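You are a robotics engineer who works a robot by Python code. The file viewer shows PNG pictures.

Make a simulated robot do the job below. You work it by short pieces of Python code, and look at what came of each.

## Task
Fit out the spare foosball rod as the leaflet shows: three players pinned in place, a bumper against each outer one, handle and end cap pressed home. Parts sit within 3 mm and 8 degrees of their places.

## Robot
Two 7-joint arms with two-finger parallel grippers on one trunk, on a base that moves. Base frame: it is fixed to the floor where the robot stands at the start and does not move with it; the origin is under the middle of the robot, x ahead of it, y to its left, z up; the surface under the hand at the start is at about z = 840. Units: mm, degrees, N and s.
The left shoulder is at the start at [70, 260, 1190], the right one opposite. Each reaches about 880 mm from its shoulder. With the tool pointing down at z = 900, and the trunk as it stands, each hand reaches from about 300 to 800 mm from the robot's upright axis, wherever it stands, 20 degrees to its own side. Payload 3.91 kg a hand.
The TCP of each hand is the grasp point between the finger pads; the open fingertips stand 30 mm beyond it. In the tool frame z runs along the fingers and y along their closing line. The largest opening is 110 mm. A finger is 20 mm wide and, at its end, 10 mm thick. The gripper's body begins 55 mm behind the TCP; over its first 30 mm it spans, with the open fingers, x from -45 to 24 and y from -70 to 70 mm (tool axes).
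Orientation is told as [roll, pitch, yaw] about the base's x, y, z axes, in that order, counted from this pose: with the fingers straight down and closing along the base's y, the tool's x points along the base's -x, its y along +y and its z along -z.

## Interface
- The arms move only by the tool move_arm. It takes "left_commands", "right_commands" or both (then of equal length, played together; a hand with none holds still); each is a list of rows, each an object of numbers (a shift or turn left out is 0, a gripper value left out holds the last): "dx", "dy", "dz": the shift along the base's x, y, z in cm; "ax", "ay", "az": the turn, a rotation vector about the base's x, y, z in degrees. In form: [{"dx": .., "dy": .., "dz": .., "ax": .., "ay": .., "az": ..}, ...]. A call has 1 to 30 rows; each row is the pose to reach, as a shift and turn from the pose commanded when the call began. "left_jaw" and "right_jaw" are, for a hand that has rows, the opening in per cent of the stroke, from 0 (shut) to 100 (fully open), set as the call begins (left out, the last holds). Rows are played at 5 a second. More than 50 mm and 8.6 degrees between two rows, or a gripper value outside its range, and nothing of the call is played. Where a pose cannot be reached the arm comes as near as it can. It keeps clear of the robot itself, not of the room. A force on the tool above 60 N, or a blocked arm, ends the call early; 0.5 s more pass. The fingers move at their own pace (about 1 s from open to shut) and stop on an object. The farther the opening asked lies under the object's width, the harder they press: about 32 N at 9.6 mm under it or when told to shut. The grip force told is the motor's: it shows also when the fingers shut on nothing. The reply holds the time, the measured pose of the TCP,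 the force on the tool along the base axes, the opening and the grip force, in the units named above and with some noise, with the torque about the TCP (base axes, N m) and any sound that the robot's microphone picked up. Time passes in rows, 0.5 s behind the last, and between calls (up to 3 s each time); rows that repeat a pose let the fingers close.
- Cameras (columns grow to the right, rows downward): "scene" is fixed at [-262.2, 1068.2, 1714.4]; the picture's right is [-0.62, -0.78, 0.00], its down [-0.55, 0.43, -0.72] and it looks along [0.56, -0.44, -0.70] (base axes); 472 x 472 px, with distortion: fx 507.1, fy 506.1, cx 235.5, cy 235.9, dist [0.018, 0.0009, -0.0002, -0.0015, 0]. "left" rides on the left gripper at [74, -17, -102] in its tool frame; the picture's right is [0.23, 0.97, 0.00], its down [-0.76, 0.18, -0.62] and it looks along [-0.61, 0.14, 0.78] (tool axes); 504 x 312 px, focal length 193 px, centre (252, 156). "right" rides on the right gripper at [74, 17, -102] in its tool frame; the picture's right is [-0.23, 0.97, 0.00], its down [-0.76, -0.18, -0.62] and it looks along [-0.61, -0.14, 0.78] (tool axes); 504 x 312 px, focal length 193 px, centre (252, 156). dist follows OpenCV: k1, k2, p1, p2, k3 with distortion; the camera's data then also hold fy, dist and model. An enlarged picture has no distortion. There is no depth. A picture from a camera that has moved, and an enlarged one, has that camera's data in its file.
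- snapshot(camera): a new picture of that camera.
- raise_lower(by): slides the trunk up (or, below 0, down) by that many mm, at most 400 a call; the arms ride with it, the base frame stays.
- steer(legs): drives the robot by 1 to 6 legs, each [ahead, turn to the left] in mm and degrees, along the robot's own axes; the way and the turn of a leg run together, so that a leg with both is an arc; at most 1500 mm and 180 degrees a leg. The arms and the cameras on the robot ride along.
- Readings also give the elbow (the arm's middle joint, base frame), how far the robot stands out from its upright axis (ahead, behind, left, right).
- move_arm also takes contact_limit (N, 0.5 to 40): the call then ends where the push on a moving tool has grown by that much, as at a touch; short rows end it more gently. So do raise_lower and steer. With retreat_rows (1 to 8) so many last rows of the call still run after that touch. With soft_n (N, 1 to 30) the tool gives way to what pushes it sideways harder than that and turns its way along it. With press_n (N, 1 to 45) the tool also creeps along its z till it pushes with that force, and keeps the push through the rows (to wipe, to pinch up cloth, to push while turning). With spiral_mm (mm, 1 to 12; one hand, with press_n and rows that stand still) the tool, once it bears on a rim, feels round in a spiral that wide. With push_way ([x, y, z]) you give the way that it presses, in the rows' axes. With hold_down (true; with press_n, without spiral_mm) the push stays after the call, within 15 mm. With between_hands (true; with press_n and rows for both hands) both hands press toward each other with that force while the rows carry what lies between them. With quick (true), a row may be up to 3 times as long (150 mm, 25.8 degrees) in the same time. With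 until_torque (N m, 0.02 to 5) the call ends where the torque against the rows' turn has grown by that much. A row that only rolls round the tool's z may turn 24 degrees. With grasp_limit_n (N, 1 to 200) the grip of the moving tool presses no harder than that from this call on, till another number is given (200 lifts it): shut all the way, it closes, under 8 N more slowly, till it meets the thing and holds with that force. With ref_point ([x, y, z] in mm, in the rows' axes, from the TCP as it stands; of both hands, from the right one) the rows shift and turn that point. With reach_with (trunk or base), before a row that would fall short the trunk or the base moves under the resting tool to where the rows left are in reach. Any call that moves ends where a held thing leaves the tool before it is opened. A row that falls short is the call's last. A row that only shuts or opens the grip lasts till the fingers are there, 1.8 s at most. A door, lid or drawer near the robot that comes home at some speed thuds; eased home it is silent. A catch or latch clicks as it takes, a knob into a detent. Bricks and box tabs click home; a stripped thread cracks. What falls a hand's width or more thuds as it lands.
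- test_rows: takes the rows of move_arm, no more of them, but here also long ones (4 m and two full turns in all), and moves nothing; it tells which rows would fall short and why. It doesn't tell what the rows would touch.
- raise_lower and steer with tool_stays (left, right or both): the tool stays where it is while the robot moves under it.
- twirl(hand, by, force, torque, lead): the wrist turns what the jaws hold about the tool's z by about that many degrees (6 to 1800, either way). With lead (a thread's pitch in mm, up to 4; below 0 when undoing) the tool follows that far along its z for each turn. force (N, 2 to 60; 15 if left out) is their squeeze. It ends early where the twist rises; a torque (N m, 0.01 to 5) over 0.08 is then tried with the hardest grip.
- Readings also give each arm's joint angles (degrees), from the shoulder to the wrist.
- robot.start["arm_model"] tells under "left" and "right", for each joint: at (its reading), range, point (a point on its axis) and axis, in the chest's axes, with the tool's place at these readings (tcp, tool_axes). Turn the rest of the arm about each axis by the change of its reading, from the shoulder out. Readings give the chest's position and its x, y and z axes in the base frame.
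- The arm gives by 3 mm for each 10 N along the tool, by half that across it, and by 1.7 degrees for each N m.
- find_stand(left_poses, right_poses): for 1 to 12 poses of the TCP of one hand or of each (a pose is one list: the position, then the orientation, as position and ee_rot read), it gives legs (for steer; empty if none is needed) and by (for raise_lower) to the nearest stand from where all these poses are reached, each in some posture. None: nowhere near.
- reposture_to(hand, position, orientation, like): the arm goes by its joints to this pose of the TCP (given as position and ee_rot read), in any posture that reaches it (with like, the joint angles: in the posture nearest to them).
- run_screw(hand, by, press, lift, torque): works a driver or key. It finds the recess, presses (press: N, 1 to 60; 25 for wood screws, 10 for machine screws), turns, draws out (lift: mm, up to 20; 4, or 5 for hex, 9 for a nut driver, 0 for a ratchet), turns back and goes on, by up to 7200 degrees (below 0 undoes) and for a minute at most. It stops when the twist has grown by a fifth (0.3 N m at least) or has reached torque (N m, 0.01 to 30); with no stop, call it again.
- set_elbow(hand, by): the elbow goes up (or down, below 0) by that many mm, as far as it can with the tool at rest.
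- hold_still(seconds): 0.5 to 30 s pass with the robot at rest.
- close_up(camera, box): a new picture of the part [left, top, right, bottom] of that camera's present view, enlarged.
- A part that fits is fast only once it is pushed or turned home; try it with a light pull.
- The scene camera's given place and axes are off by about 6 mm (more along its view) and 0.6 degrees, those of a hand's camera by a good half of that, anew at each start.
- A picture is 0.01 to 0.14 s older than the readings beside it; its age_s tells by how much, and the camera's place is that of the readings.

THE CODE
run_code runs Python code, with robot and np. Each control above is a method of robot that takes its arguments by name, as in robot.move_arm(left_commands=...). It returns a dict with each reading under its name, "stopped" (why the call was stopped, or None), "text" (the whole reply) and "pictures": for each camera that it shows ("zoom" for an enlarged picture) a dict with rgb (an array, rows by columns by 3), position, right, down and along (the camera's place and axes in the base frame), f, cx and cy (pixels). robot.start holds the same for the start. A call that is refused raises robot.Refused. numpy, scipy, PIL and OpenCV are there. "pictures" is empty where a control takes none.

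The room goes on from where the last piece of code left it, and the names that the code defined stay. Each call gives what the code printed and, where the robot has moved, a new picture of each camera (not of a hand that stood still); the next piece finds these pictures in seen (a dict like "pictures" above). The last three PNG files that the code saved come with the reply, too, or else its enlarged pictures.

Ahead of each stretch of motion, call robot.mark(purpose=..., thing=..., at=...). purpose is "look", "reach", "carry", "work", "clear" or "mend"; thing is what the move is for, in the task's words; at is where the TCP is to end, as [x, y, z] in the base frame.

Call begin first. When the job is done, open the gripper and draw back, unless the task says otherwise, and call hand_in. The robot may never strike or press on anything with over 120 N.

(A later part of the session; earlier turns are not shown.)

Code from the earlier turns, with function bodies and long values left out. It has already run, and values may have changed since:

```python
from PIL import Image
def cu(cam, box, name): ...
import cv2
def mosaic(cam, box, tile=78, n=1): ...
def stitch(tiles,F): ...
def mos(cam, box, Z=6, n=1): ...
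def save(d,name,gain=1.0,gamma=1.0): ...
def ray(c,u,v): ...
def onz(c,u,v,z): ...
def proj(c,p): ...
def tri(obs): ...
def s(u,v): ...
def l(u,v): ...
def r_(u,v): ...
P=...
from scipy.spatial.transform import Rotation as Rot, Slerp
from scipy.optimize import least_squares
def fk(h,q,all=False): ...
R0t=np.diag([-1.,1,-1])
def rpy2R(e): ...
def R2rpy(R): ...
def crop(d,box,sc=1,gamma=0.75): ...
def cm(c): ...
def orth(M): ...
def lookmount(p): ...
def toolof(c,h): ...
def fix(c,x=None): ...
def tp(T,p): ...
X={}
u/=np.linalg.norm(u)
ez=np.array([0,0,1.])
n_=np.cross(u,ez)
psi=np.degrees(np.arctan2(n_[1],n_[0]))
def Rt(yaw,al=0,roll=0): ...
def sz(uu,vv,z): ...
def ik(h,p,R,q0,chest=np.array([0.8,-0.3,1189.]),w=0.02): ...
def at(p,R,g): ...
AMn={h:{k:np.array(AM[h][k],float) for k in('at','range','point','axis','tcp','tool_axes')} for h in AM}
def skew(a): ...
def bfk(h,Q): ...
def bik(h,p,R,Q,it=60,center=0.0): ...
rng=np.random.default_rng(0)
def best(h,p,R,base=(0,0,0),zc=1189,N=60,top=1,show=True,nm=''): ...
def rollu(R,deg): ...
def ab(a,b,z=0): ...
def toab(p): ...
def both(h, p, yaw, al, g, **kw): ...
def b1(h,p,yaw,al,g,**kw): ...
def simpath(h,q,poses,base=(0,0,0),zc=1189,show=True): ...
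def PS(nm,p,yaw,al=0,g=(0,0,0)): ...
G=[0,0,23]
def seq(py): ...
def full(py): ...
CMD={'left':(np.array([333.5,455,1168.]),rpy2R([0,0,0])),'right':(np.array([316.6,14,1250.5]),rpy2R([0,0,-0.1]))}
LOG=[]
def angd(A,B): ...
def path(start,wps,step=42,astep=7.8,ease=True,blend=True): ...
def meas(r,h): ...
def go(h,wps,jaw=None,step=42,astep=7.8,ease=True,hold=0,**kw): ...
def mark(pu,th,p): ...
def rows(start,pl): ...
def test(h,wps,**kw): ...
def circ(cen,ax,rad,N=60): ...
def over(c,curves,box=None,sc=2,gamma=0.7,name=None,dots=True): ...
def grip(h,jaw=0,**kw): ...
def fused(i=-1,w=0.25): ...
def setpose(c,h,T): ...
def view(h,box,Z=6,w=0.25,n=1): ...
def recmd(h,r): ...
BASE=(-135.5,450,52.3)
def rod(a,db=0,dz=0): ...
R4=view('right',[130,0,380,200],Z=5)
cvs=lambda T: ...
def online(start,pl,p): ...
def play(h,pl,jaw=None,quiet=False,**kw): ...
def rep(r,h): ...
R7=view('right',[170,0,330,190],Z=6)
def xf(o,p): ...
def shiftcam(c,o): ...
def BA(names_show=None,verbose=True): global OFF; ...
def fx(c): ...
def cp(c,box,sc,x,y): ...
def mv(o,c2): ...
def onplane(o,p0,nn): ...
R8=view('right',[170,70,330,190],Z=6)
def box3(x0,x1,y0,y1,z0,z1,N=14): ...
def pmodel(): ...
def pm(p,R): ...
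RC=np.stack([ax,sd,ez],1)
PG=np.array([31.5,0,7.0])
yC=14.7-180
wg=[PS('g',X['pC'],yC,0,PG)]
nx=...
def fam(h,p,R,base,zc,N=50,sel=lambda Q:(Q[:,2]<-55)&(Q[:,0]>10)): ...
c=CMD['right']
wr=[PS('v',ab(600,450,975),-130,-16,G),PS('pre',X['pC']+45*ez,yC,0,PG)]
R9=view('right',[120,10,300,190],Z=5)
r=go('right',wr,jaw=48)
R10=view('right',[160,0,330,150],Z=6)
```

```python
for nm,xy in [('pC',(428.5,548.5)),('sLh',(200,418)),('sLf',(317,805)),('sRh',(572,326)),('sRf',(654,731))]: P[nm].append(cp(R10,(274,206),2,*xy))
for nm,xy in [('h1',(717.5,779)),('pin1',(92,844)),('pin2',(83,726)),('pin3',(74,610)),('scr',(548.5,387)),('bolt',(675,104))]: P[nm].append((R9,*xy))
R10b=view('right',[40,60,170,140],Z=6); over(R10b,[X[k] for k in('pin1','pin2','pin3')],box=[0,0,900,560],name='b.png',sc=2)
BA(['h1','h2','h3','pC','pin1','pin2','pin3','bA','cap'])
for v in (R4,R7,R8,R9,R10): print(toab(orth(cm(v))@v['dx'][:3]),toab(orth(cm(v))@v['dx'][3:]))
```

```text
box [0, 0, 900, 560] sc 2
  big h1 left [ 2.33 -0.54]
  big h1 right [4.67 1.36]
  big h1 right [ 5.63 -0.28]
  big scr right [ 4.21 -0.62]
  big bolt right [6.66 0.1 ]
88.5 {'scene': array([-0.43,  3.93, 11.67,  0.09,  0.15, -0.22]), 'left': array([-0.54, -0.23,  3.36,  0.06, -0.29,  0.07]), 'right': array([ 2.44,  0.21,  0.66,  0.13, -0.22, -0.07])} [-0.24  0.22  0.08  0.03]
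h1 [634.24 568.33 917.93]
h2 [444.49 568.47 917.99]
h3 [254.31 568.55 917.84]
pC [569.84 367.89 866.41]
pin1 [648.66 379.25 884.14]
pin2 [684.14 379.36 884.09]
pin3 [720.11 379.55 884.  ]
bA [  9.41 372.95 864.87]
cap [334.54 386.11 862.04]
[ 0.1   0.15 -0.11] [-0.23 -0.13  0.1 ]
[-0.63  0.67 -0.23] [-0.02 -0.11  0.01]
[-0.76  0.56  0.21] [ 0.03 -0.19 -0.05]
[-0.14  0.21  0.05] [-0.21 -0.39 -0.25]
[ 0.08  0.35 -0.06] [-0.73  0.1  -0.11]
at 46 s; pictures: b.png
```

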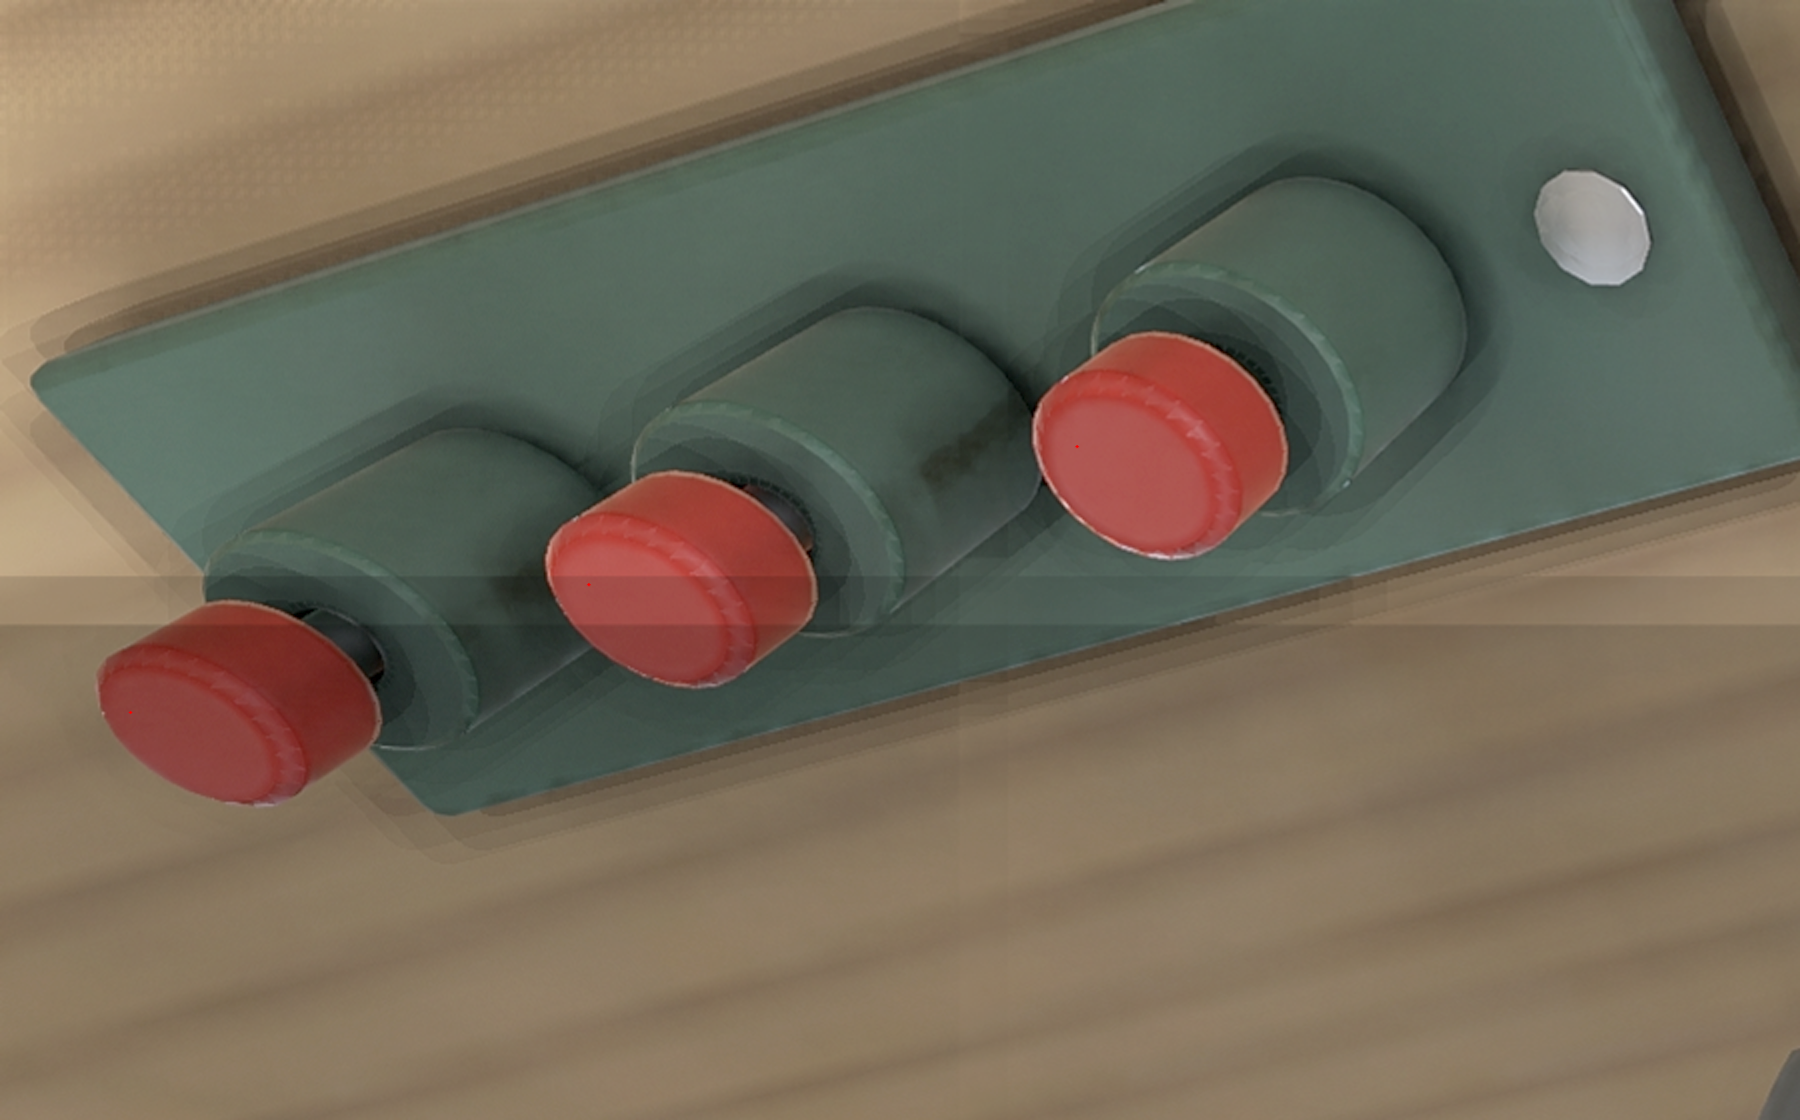

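```python
for nm,xy in [('pin1',(1135,466)),('pin2',(647,603)),('pin3',(198,728))]: P[nm].append(mv(cp(R10b,(0,0),2,*xy),R10))
_ls=least_squares
class _S: pass
def least_squares(f,x0,**kw):
    if 'bounds' in kw: return _ls(f,x0,**kw)
    x=np.array(x0,float)
    for it in range(4):
        r0=f(x); J=np.stack([(f(x+1e-3*e)-r0)/1e-3 for e in np.eye(len(x))],1)
        w=np.ones(len(r0)) if it==0 else (1+(r0/2.5)**2)**-0.25
        x=x-np.linalg.lstsq(J*w[:,None],r0*w,rcond=None)[0]
    s_=_S(); s_.x=x; s_.cost=0.5*(f(x)**2).sum(); return s_
BA()
for v in (R4,R7,R8,R9,R10): print(toab(orth(cm(v))@v['dx'][:3]),toab(orth(cm(v))@v['dx'][3:]))
```

```text
37.2 {'scene': array([ 2.58,  5.42,  8.35,  0.1 ,  0.04, -0.35]), 'left': array([-0.84, -0.12,  3.06,  0.09, -0.17,  0.01]), 'right': array([ 1.73,  0.06,  0.61,  0.08, -0.07, -0.26])} [-1.56  0.24  0.28  0.07]
h1 [635.45 566.58 917.61]
h2 [445.65 566.91 917.69]
h3 [255.34 567.33 917.74]
cap [335.11 384.26 862.14]
bA [  9.67 372.08 865.15]
bB [ 21.92 307.45 865.31]
pA [-199.36  380.45  866.16]
pB [-122.8   701.62  866.01]
handle [233.24 663.56 946.58]
rRf [115.32 512.91 895.64]
rLn [713.45 484.17 895.93]
rLf [714.2  511.37 896.53]
scr [775.09 526.26 848.61]
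leaf [424.74 711.77 845.87]
bolt [790.41 583.32 934.23]
baseR [ 85.33 485.34 847.24]
pC [570.58 365.59 866.  ]
sLf [582.96 350.98 866.08]
sLh [582.18 376.86 866.  ]
sRf [559.19 350.21 866.04]
sRh [558.33 376.16 865.99]
pin1 [648.68 377.04 882.41]
pin2 [684.47 377.05 882.5 ]
pin3 [720.59 376.99 882.38]
[0.26 0.01 0.03] [-0.1  -0.    0.07]
[-0.21 -0.13 -0.11] [ 0.04 -0.01  0.  ]
[-0.18 -0.35 -0.16] [ 0.   -0.05  0.08]
[-0.4   0.6   0.26] [-0.03 -0.05  0.02]
[0.32 0.22 0.25] [-0.02  0.08 -0.03]
at 46 s; pictures: none, as the robot has not moved
```

```python
ax=(X['sLh']+X['sRh']-X['sLf']-X['sRf']); ax[2]=0; ax/=np.linalg.norm(ax); yC=np.degrees(np.arctan2(ax[1],ax[0]))-180; print(yC)
r=go('right',[PS('g',X['pC']+0.3*n_+0.3*u,yC,0,PG)],step=18)
r=grip('right')
def inhand(T,g=PG,dyaw=0): return pm(tp(T,g),T[1]@np.diag([1.,-1,-1])@Rot.from_euler('z',dyaw,degrees=True).as_matrix())
R11=view('right',[170,20,330,150],Z=6); over(R11,inhand(R11['T']),name='a.png',sc=2)
```

```text
-165.2079621216623
t 46.9 cmd(ab) [571.88 334.41 873.  ] cam err [-1.49  0.14 -0.21] read err [-1.57 -0.3  -1.1 ] rot err [0.07 0.04 0.2 ]
  F(ab) [-0.22  0.04  0.5 ] Tq(ab) [0.02 0.02 0.  ] open 47.6 grip 0.0 q [  76.   10. -123.  116.  -63.  -28.   50.] elbow [ 369.  608. 1237.] chest z 1345.8
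t 47.8 cmd(ab) [571.88 334.41 873.  ] cam err [-1.28  0.11 -0.42] read err [-1.35 -0.34 -1.3 ] rot err [0.07 0.04 0.2 ]
  F(ab) [-0.14  0.48  0.1 ] Tq(ab) [0.02 0.01 0.  ] open 23.8 grip 31.8 q [  76.   10. -123.  116.  -63.  -28.   50.] elbow [ 369.  608. 1237.] chest z 1345.8
  mean F(ab) [-0.26 -0.   -0.09]
box [144, 159, 668, 887] sc 2
at 48 s; pictures: scene, right, a.png
```

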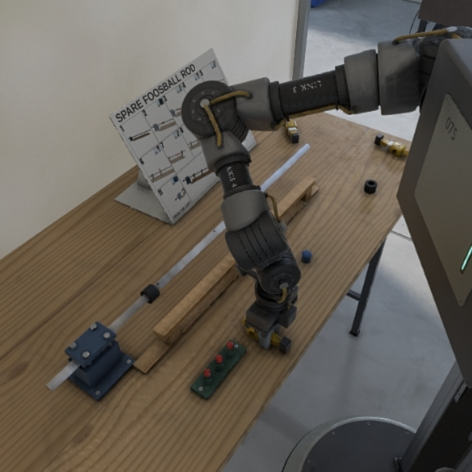

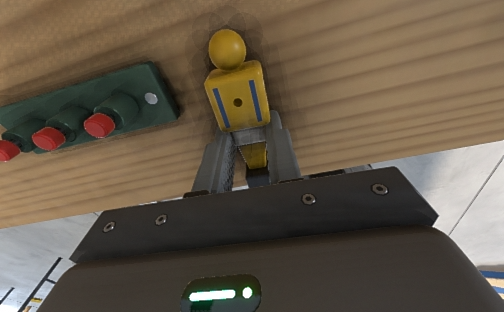

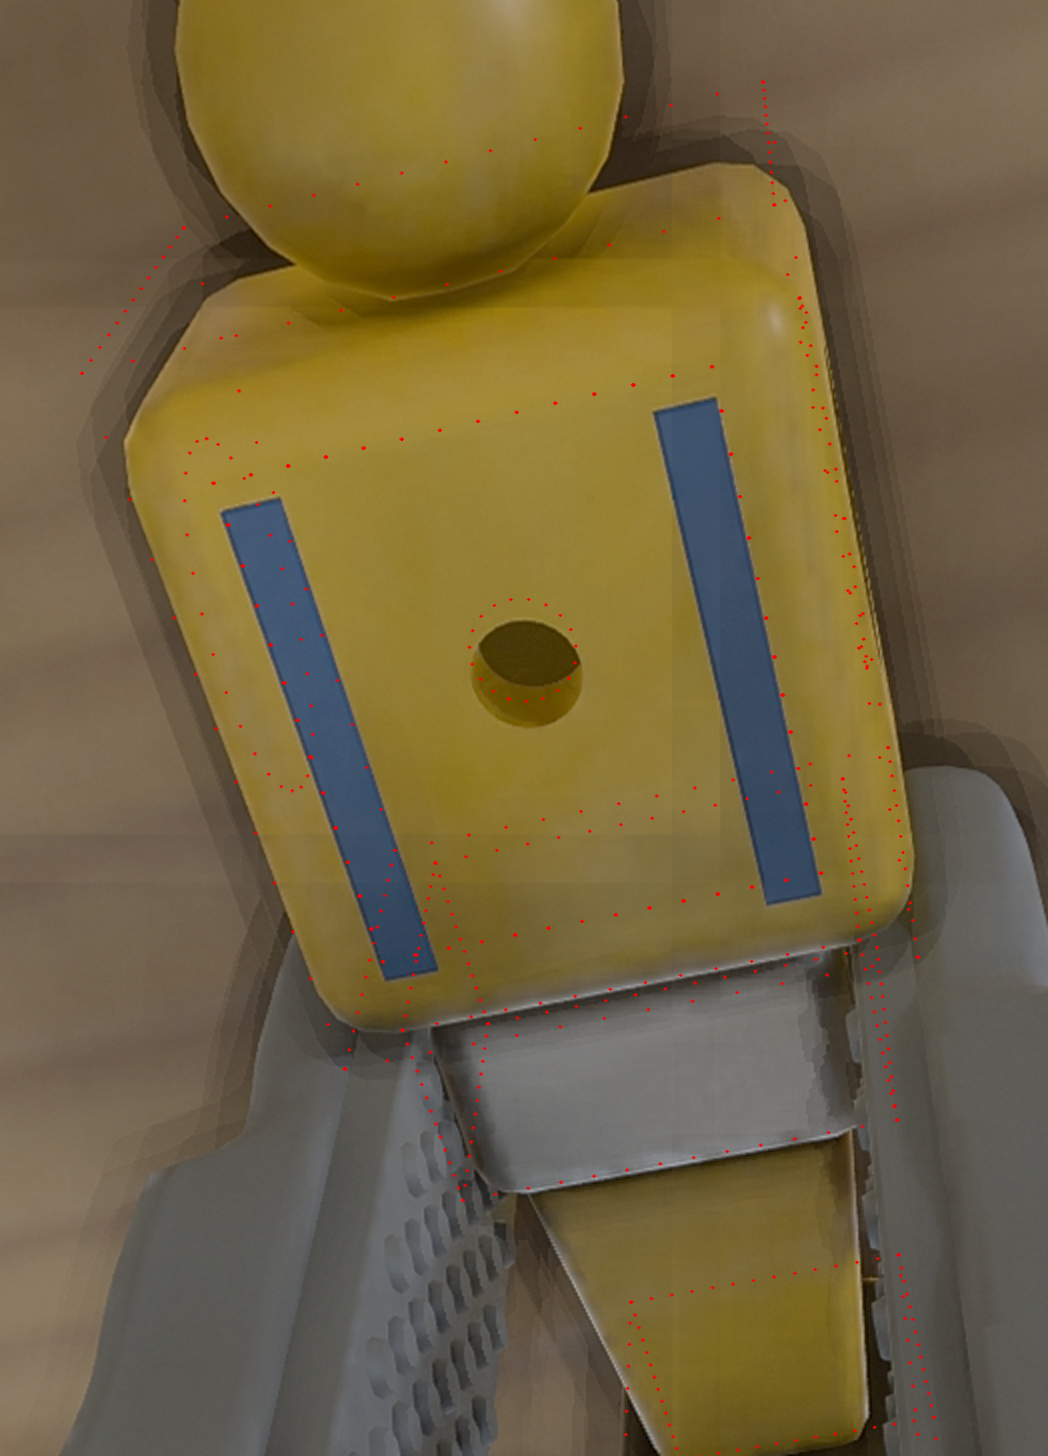

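```python
def stripes(c,p0,R0_,free=(0,1,2,5),pad=4):
    cc=fx(c); im=c['rgb'].astype(float); sc_=(im[...,2]-im[...,0])/(im.sum(2)+1)
    def back(uv,p,R):
        d=cc['along']+np.outer((uv[:,0]-cc['cx'])/cc['f'],cc['right'])+np.outer((uv[:,1]-cc['cy'])/cc['f'],cc['down'])
        t=((p-cc['position'])@R[:,2])/(d@R[:,2]); return ((cc['position']+d*t[:,None]-p)@R)[:,:2]
    U=4; al=proj(cc,box3(-15-pad,11+pad,-12-pad,12+pad,0,0)@R0_.T+p0); x0,y0=np.maximum(al.min(0).astype(int),0); x1,y1=al.max(0).astype(int)
    sub=cv2.resize(cv2.GaussianBlur(sc_[y0:y1,x0:x1],(0,0),0.7),None,fx=U,fy=U,interpolation=cv2.INTER_LINEAR)
    hi=np.percentile(sub,97); lo=np.percentile(sub,40)
    cs,_=cv2.findContours((sub>(hi+lo)/2).astype(np.uint8),cv2.RETR_LIST,cv2.CHAIN_APPROX_NONE); keep=[]
    for k_ in cs:
        if len(k_)<60: continue
        uv=(k_[:,0]+.5)/U-.5+[x0,y0]; q=back(uv,p0,R0_)
        if 20<np.ptp(q[:,0])<31 and np.ptp(q[:,1])<6.5: keep.append(uv)
    assert len(keep)==2,len(keep)
    uv=np.vstack(keep)[::3]
    def pose(x):
        v=np.zeros(6); v[list(free)]=x[:-1]; return p0+R0_@v[:3],R0_@Rot.from_rotvec(np.radians(v[3:])).as_matrix()
    def f(x):
        q=back(uv,*pose(x)); return np.maximum(np.abs(q[:,0]+2)-13,np.abs(np.abs(q[:,1])-10.5)-1.5)-x[-1]
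    so=_ls(f,np.zeros(len(free)+1)+1e-3,diff_step=None,loss='soft_l1',f_scale=0.3)
    return pose(so.x)+(np.std(so.fun),so.x[-1])
FL=np.diag([1.,-1,-1])
def pinhand(c,g=PG,**kw):
    T=c['T']; p,R_,e,off=stripes(c,tp(T,g),T[1]@FL,**kw)
    gg=T[1].T@(p-T[0]); Rr=T[1].T@R_
    print('in hand',gg,'rot',np.degrees(Rot.from_matrix(FL@Rr).as_rotvec()),'rms',round(e,2),round(off,2)); return gg,Rr
g1,Rr=pinhand(R11); pinhand(R11,free=(0,1,2,3,4,5))
T=R11['T']; print('hole',T[1].T@(onplane(cp(R11,(144,159),2,526.5,673.5),tp(T,g1),ez)-T[0]),'expected z',T[0][2]-866.0)
p,R_,e,off=stripes(R10,X['pC'],RC); print(toab(p),R2rpy(R_@R0t),e,off)
```

```text
in hand [30.   -0.25  7.53] rot [-0.    0.   -0.14] rms 0.02 -0.01
in hand [30.   -0.25  7.52] rot [-0.05  0.09 -0.12] rms 0.01 -0.02
hole [30.11 -0.21  7.53] expected z 6.568173889115769
[570.65 365.51 865.82] [ 0.    0.   14.72] 0.014755849852992265 -0.03799611035509885
at 48 s; pictures: none, as the robot has not moved
```

```python
def rod(a,db=0,dz=0): return ab(a,567.55-(a-16)*1.0/620+db,910.4+dz)
psi=np.degrees(np.arctan2(n_[1],n_[0])); yR=psi+0.09
BORE=g1+[0,0,12.9]; dy=-0.14
def PP(a,db=0,dz=0,al=2.5): return PS('',rod(a,db,dz),yR-180+dy,al,BORE)
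mark('carry','first player',PP(635.4)[1])
c=CMD['right']
w=[('up',c[0]+65*ez+8*n_,c[1]),PP(430,-20,62),PP(150,0,55),PP(-10,0,45),PP(-14)]
test('right',w+[PP(636)],step=80)
r=go('right',w,step=40)
R12=view('right',[110,40,330,150],Z=6); pinhand(R12)
def pc(T): return [circ(tp(T,BORE+[0,y,0]),T[1][:,1],8.4) for y in(-16,16)]+[circ(tp(T,g1),T[1][:,2],2.6,20)]
cv=pc(R12['T'])+[circ(rod(a),u,8) for a in(17.5,35,55)]+[circ(rod(15.5),u,6)]
over(R12,cv,name='a.png',sc=1.5)
S12=mos('scene',[275,105,350,180],n=2); S12['cam']='scene'; over(S12,cv,name='c.png',sc=5)
```

```text
19 rows: every row is in reach
t 52.5 cmd(ab) [-14.22 538.52 932.12] cam err [-1.24  0.06 -0.  ] read err [-0.76 -1.51 -2.12] rot err [-0.1   0.1  -0.02]
  F(ab) [ 0.12 -0.07  0.6 ] Tq(ab) [-0.02  0.01  0.03] open 23.8 grip 32.4 q [  91.  107. -125.   90.  -58.    1.  -71.] elbow [ 354.   56. 1327.] chest z 1347.4
in hand [30.03 -0.25  7.58] rot [-0.    0.   -0.13] rms 0.02 -0.01
box [99, 170, 975, 566] sc 1.5
box [98, 143, 301, 340] sc 5
at 52 s; pictures: scene, right, a.png, c.png
```

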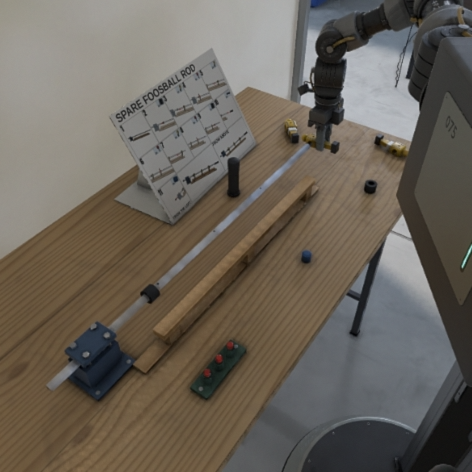

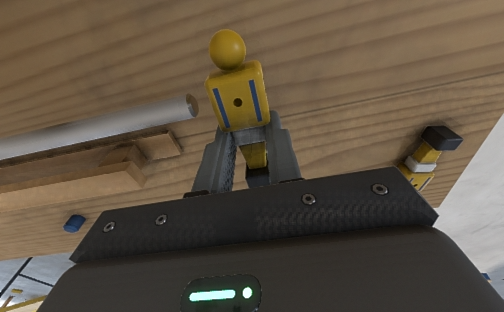

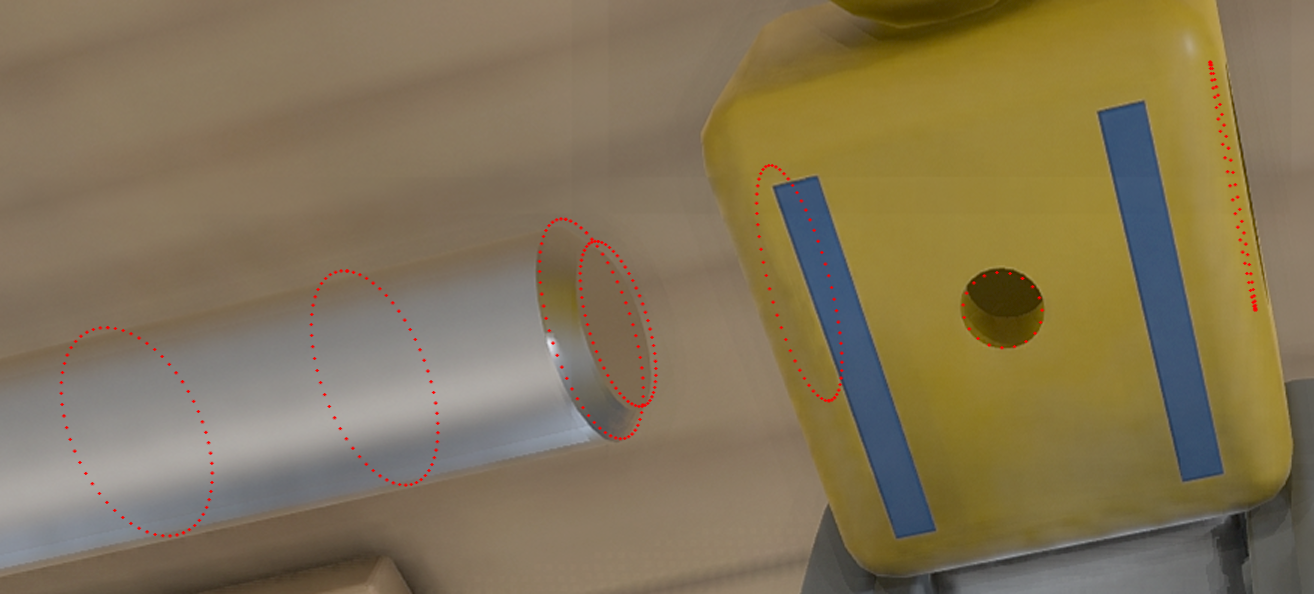

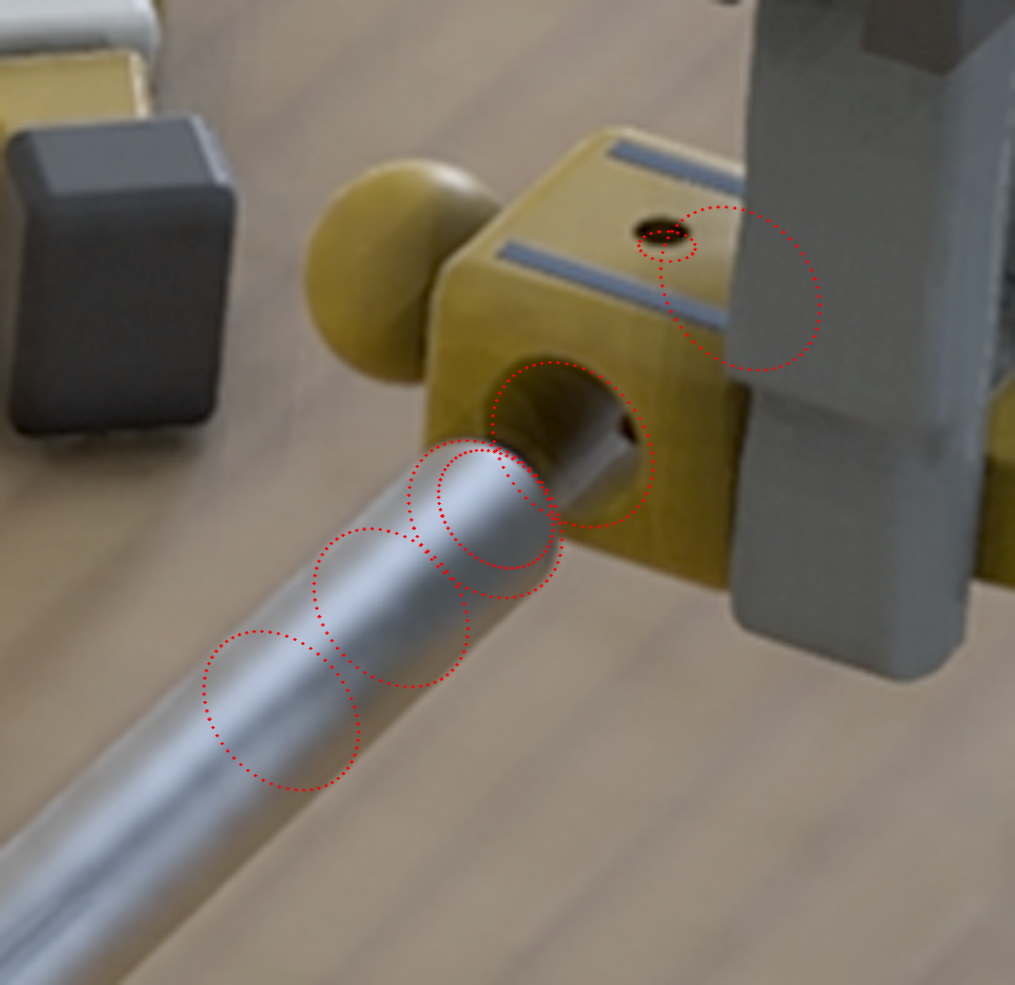

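```python
mark('work','first player onto the rod',PP(635.4)[1])
r=play('right',[PP(a,0,-0.2)[1:] for a in(-7,-1,4,10,18,28,40,40,40)],contact_limit=15)
```

```text
t 55.2 cmd(ab) [ 39.78 538.43 931.92] cam err [-1.03  0.87 -0.71] read err [-1.86 -0.36 -1.92] rot err [-0.1   0.08 -0.11]
  F(ab) [-0.95  0.03 -0.4 ] Tq(ab) [-0.01 -0.01  0.  ] open 23.8 grip 32.1 q [  92.  104. -126.   98.  -59.   -4.  -62.] elbow [ 370.   65. 1322.] chest z 1346.8
  mean F(ab) [ 0.54 -0.2  -0.06]
at 55 s; pictures: scene, right
```

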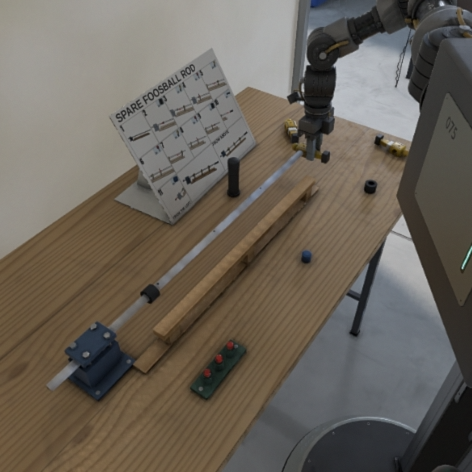

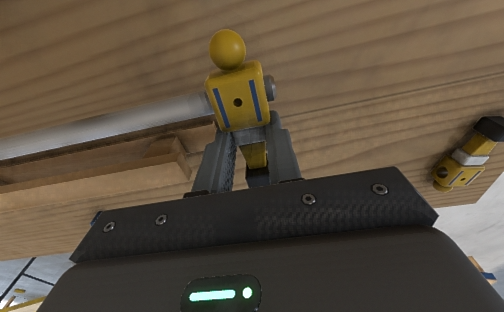

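```python
r=go('right',[PP(300,0,0.2),PP(606,-0.2,0.2)],step=21,hold=2)
R13=view('right',[110,40,330,150],Z=6); g1,_=pinhand(R13)
cv=pc(R13['T'])+[circ(rod(a),u,8) for a in(630,645)]+[circ(rod(635.45,0,7.5),ez,2.6,20)]+[circ(rod(a,0,-0.4),u,15.6) for a in(647.5,671.5)]
over(R13,cv,name='a.png',sc=2)
```

```text
t 61.3 cmd(ab) [605.78 537.32 932.32] cam err [-1.25 -0.16 -1.52] read err [-1.18 -1.5  -2.12] rot err [-0.04  0.1  -0.05]
  F(ab) [0.6  0.08 0.5 ] Tq(ab) [0.   0.   0.01] open 23.8 grip 32.0 q [  84.   26. -112.   91.  -65.   -4.   11.] elbow [ 437.  540. 1296.] chest z 1346.5
  mean F(ab) [-0.06 -0.21  0.24]
in hand [30.03 -0.26  7.6 ] rot [-0.   0.  -0.1] rms 0.02 -0.01
box [70, 170, 975, 623] sc 2
at 61 s; pictures: scene, right, a.png
```

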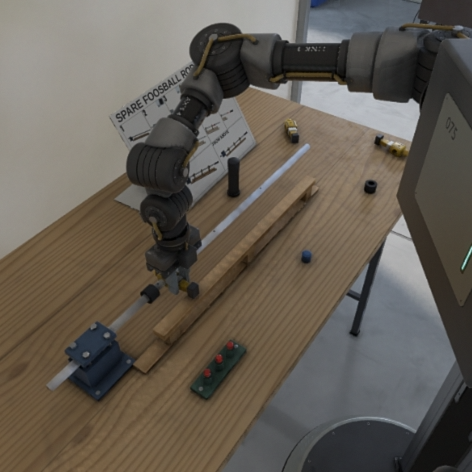

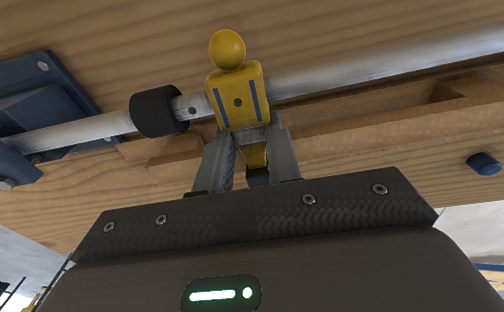

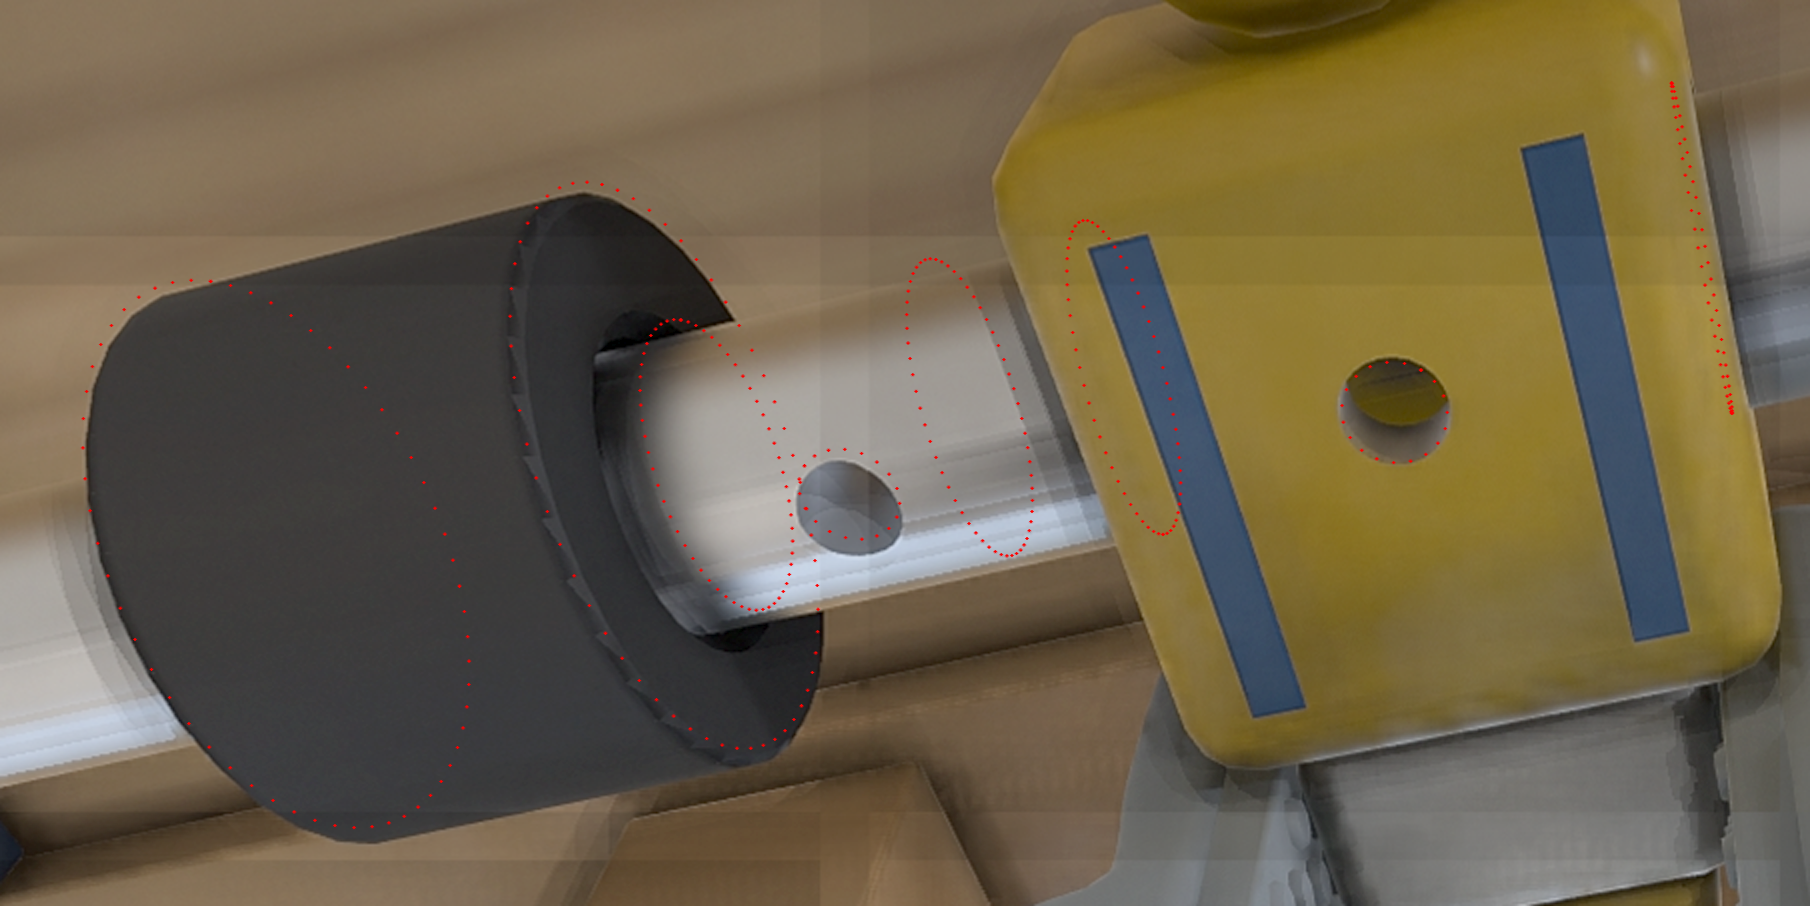

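```python
T=R13['T']; hp=onplane(cp(R13,(70,170),2,849.5,508),tp(T,g1)-5.0*ez,ez); d=toab(hp-tp(T,g1)); print(d)
aT=606+d[0]
r=play('right',[PP(a,-0.45,0.0,al)[1:] for a,al in((614,1.8),(624,0.9),(630,0.4),(632.5,0.3),(aT-1.5,0.3),(aT-0.5,0.3),(aT,0.3),(aT,0.3),(aT,0.3))])
R14=view('right',[110,40,330,150],Z=6,n=2); pinhand(R14)
Image.fromarray(crop(R14,[50,150,1000,650],2,0.6)).save('a.png'); Image.fromarray(crop(R14,[715,325,825,425],9,0.5)).save('b.png')
```

```text
[30.52 -0.94 -5.  ]
t 63.2 cmd(ab) [636.3  536.21 930.99] cam err [-0.76  1.22 -0.45] read err [-2.76 -0.53 -1.79] rot err [ 0.1   0.03 -0.11]
  F(ab) [-0.45 -0.24  0.2 ] Tq(ab) [ 0.02 -0.    0.03] open 23.8 grip 31.6 q [  84.   21. -111.   87.  -66.   -4.   12.] elbow [ 421.  569. 1293.] chest z 1346.5
  mean F(ab) [-0.23 -0.16  0.05]
in hand [30.03 -0.26  7.6 ] rot [-0.   0.  -0.1] rms 0.02 -0.01
at 63 s; pictures: scene, right, a.png, b.png
```

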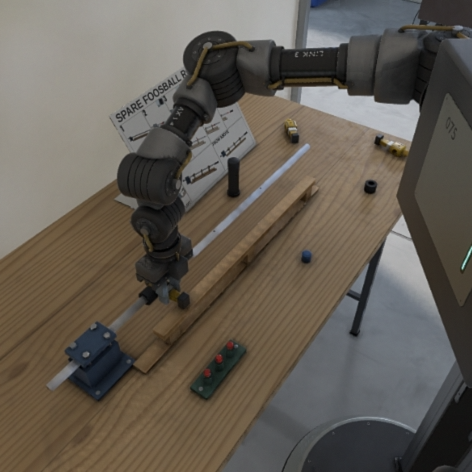

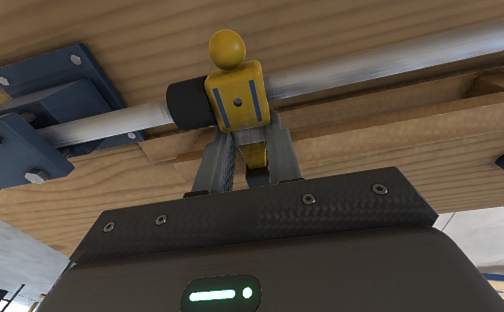

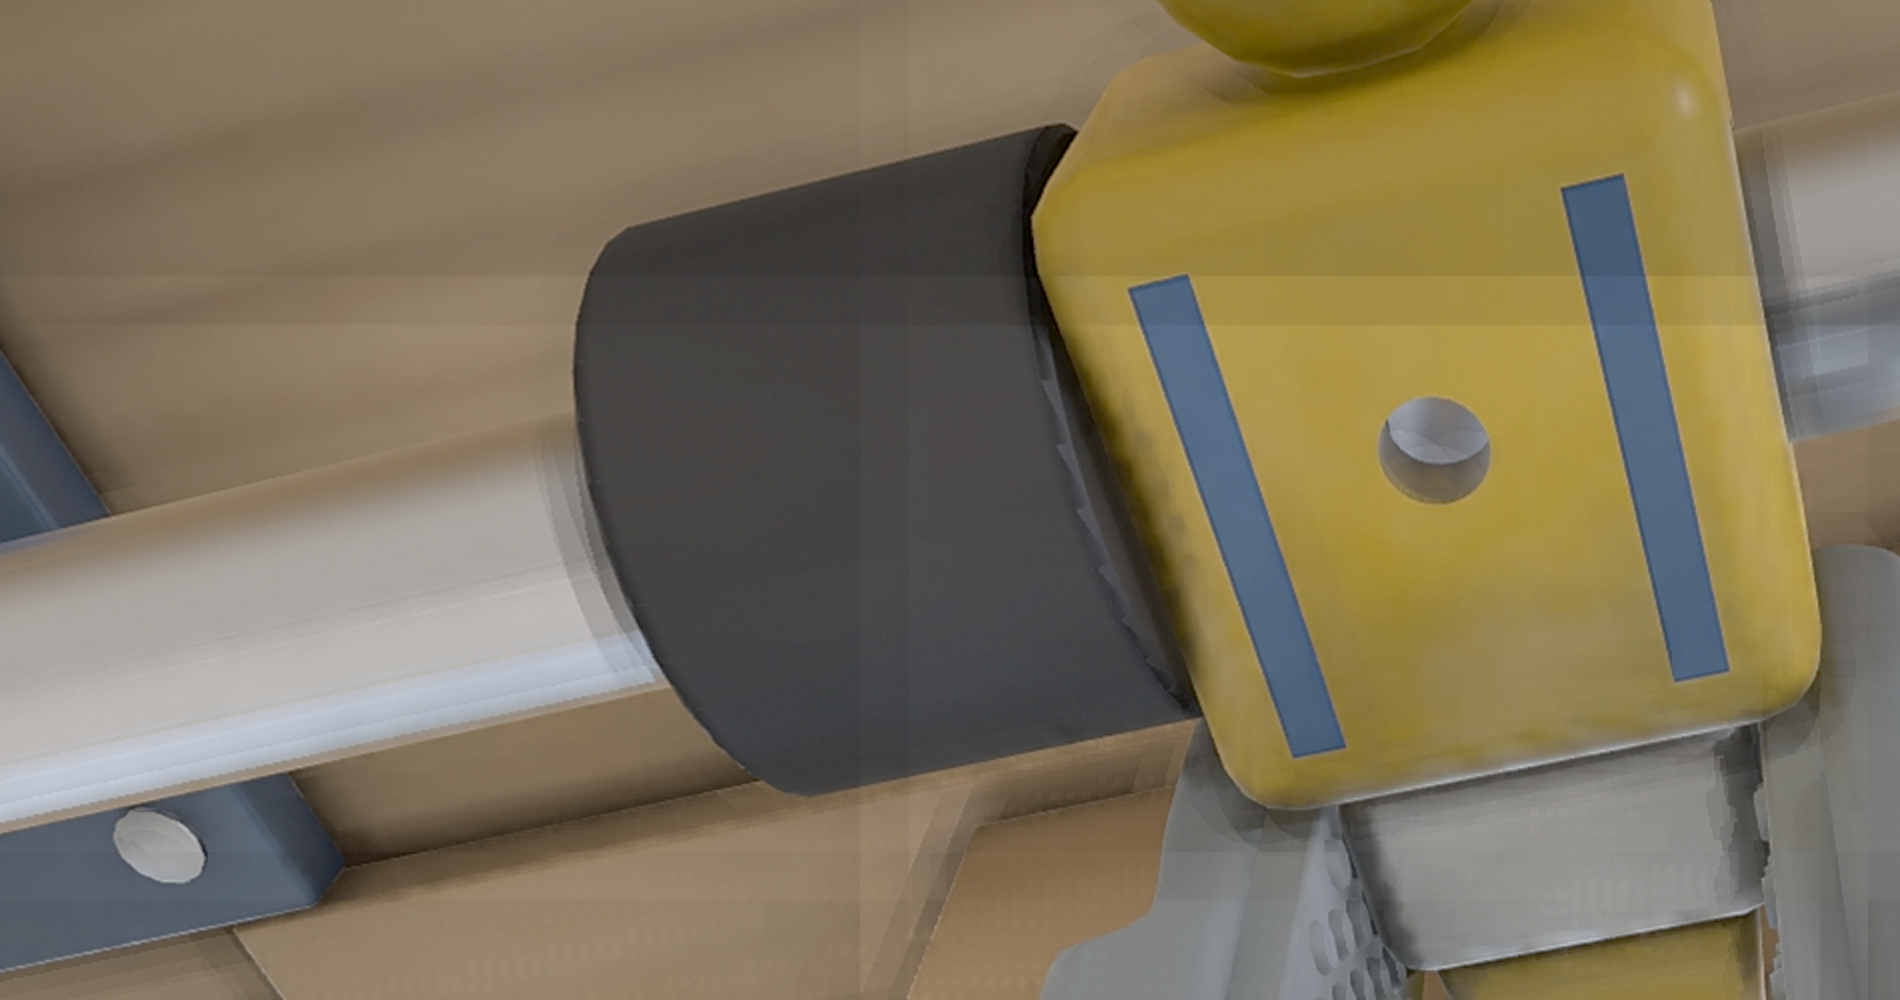

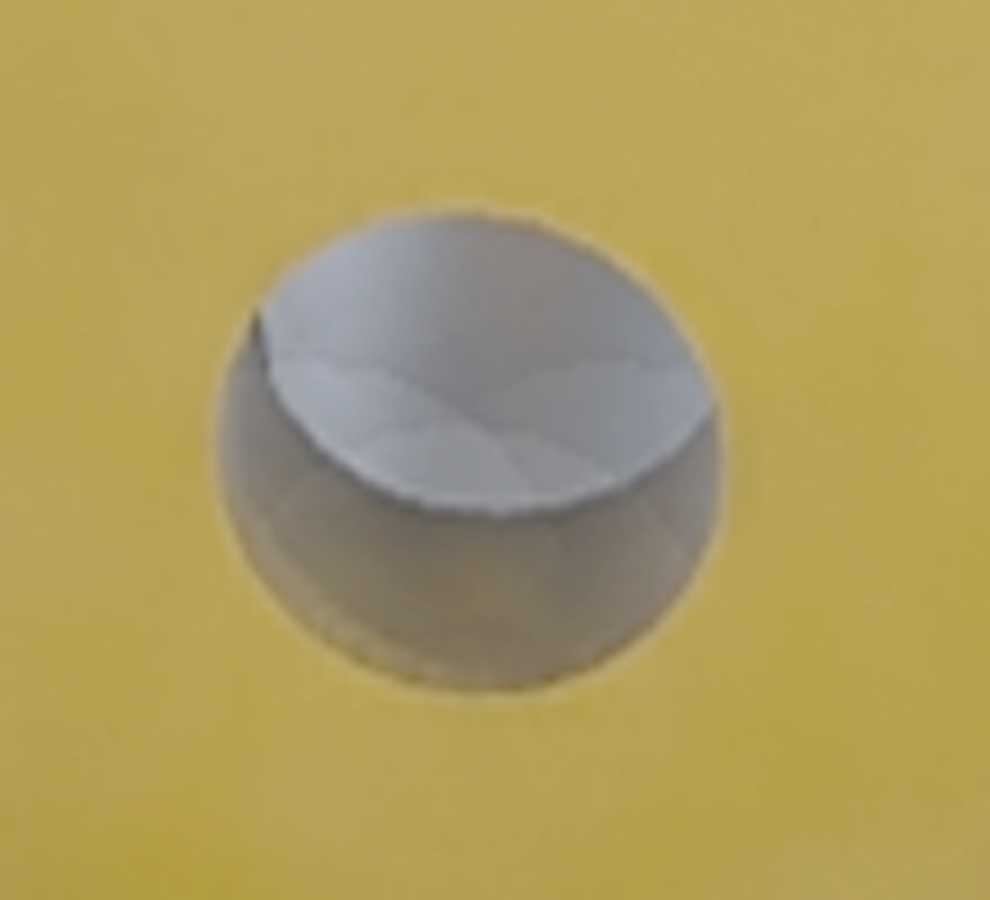

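```python
T=R14['T']; PL1=tp(T,g1); print(toab(PL1))
c=CMD['right']
mark('clear','first player',c[0]+45*ez)
r=play('right',[c,c],jaw=36,quiet=True)
R15=view('right',[170,40,330,150],Z=6); pinhand(R15,free=(0,1,2,3,4,5)); Image.fromarray(crop(R15,[355,325,465,425],6,0.5)).save('b.png')
PT=np.array([0,0,22.])
yP=psi-90
mark('reach','first pin',at(X['pin1'],Rt(yP),PT))
w=[('up',c[0]+42*ez,c[1]),PS('v',ab(645,440,940),-110,0,PT),PS('pre',X['pin1']+24*ez,yP,0,PT)]
test('right',w+[PS('g',X['pin1'],yP,0,PT),PS('g',X['pin1']+70*ez,yP,0,PT),PS('g',PL1+50*ez,yP,0,PT),PS('g',PL1+10*ez,yP,0,PT)],step=60,astep=12)
```

```text
[635.63 566.36 922.64]
in hand [29.91 -0.14  8.14] rot [-0.01 -0.3   0.01] rms 0.02 -0.01
15 rows: every row is in reach
at 64 s; pictures: scene, right, b.png
```

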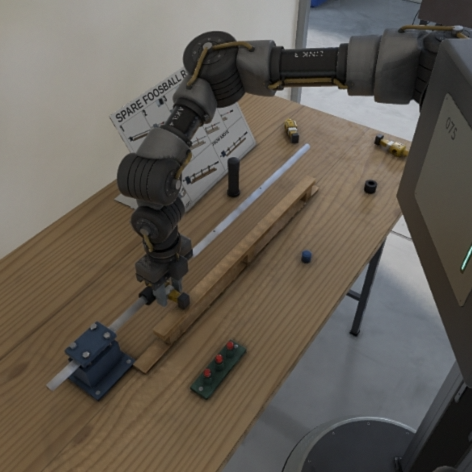

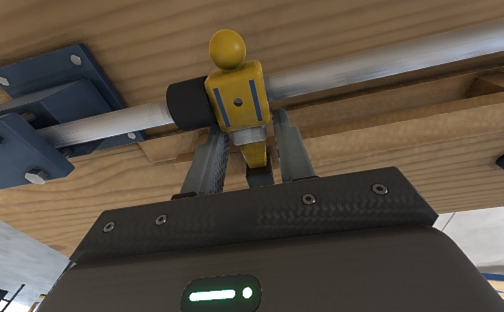

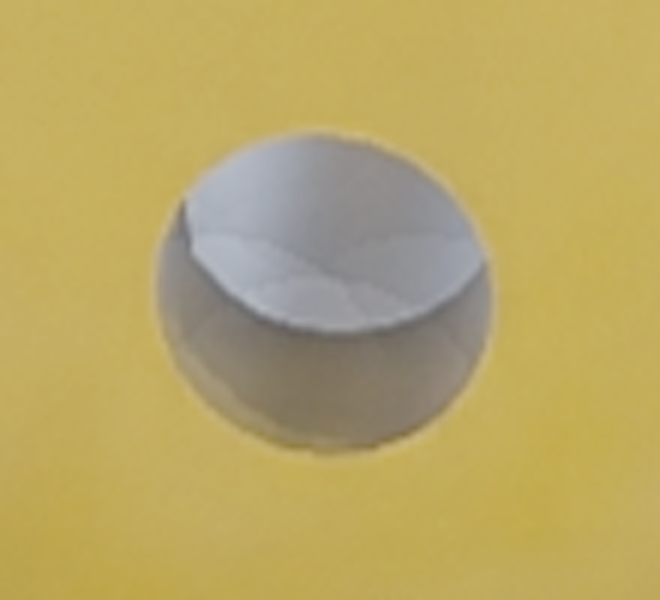

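```python
r=go('right',w,jaw=30)
R16=view('right',[170,20,330,170],Z=6)
def pinm(top,axz=-ez,L=36): return [circ(top,axz,6,30),circ(top+10*axz,axz,6,30),np.array([top])]
over(R16,pinm(X['pin1'])+pinm(X['pin2']),name='a.png',sc=3)
```

```text
t 67.4 cmd(ab) [648.68 377.04 928.41] cam err [-0.68 -0.46  0.22] read err [ 0.17 -0.83 -1.31] rot err [-0.1   0.21  0.24]
  F(ab) [0.06 0.85 0.7 ] Tq(ab) [-0.02  0.02  0.  ] open 29.5 grip 0.0 q [  87.    7. -120.  108.  -62.  -12.  -46.] elbow [ 354.  636. 1304.] chest z 1343.4
box [328, 210, 567, 662] sc 3
at 67 s; pictures: scene, right, a.png
```

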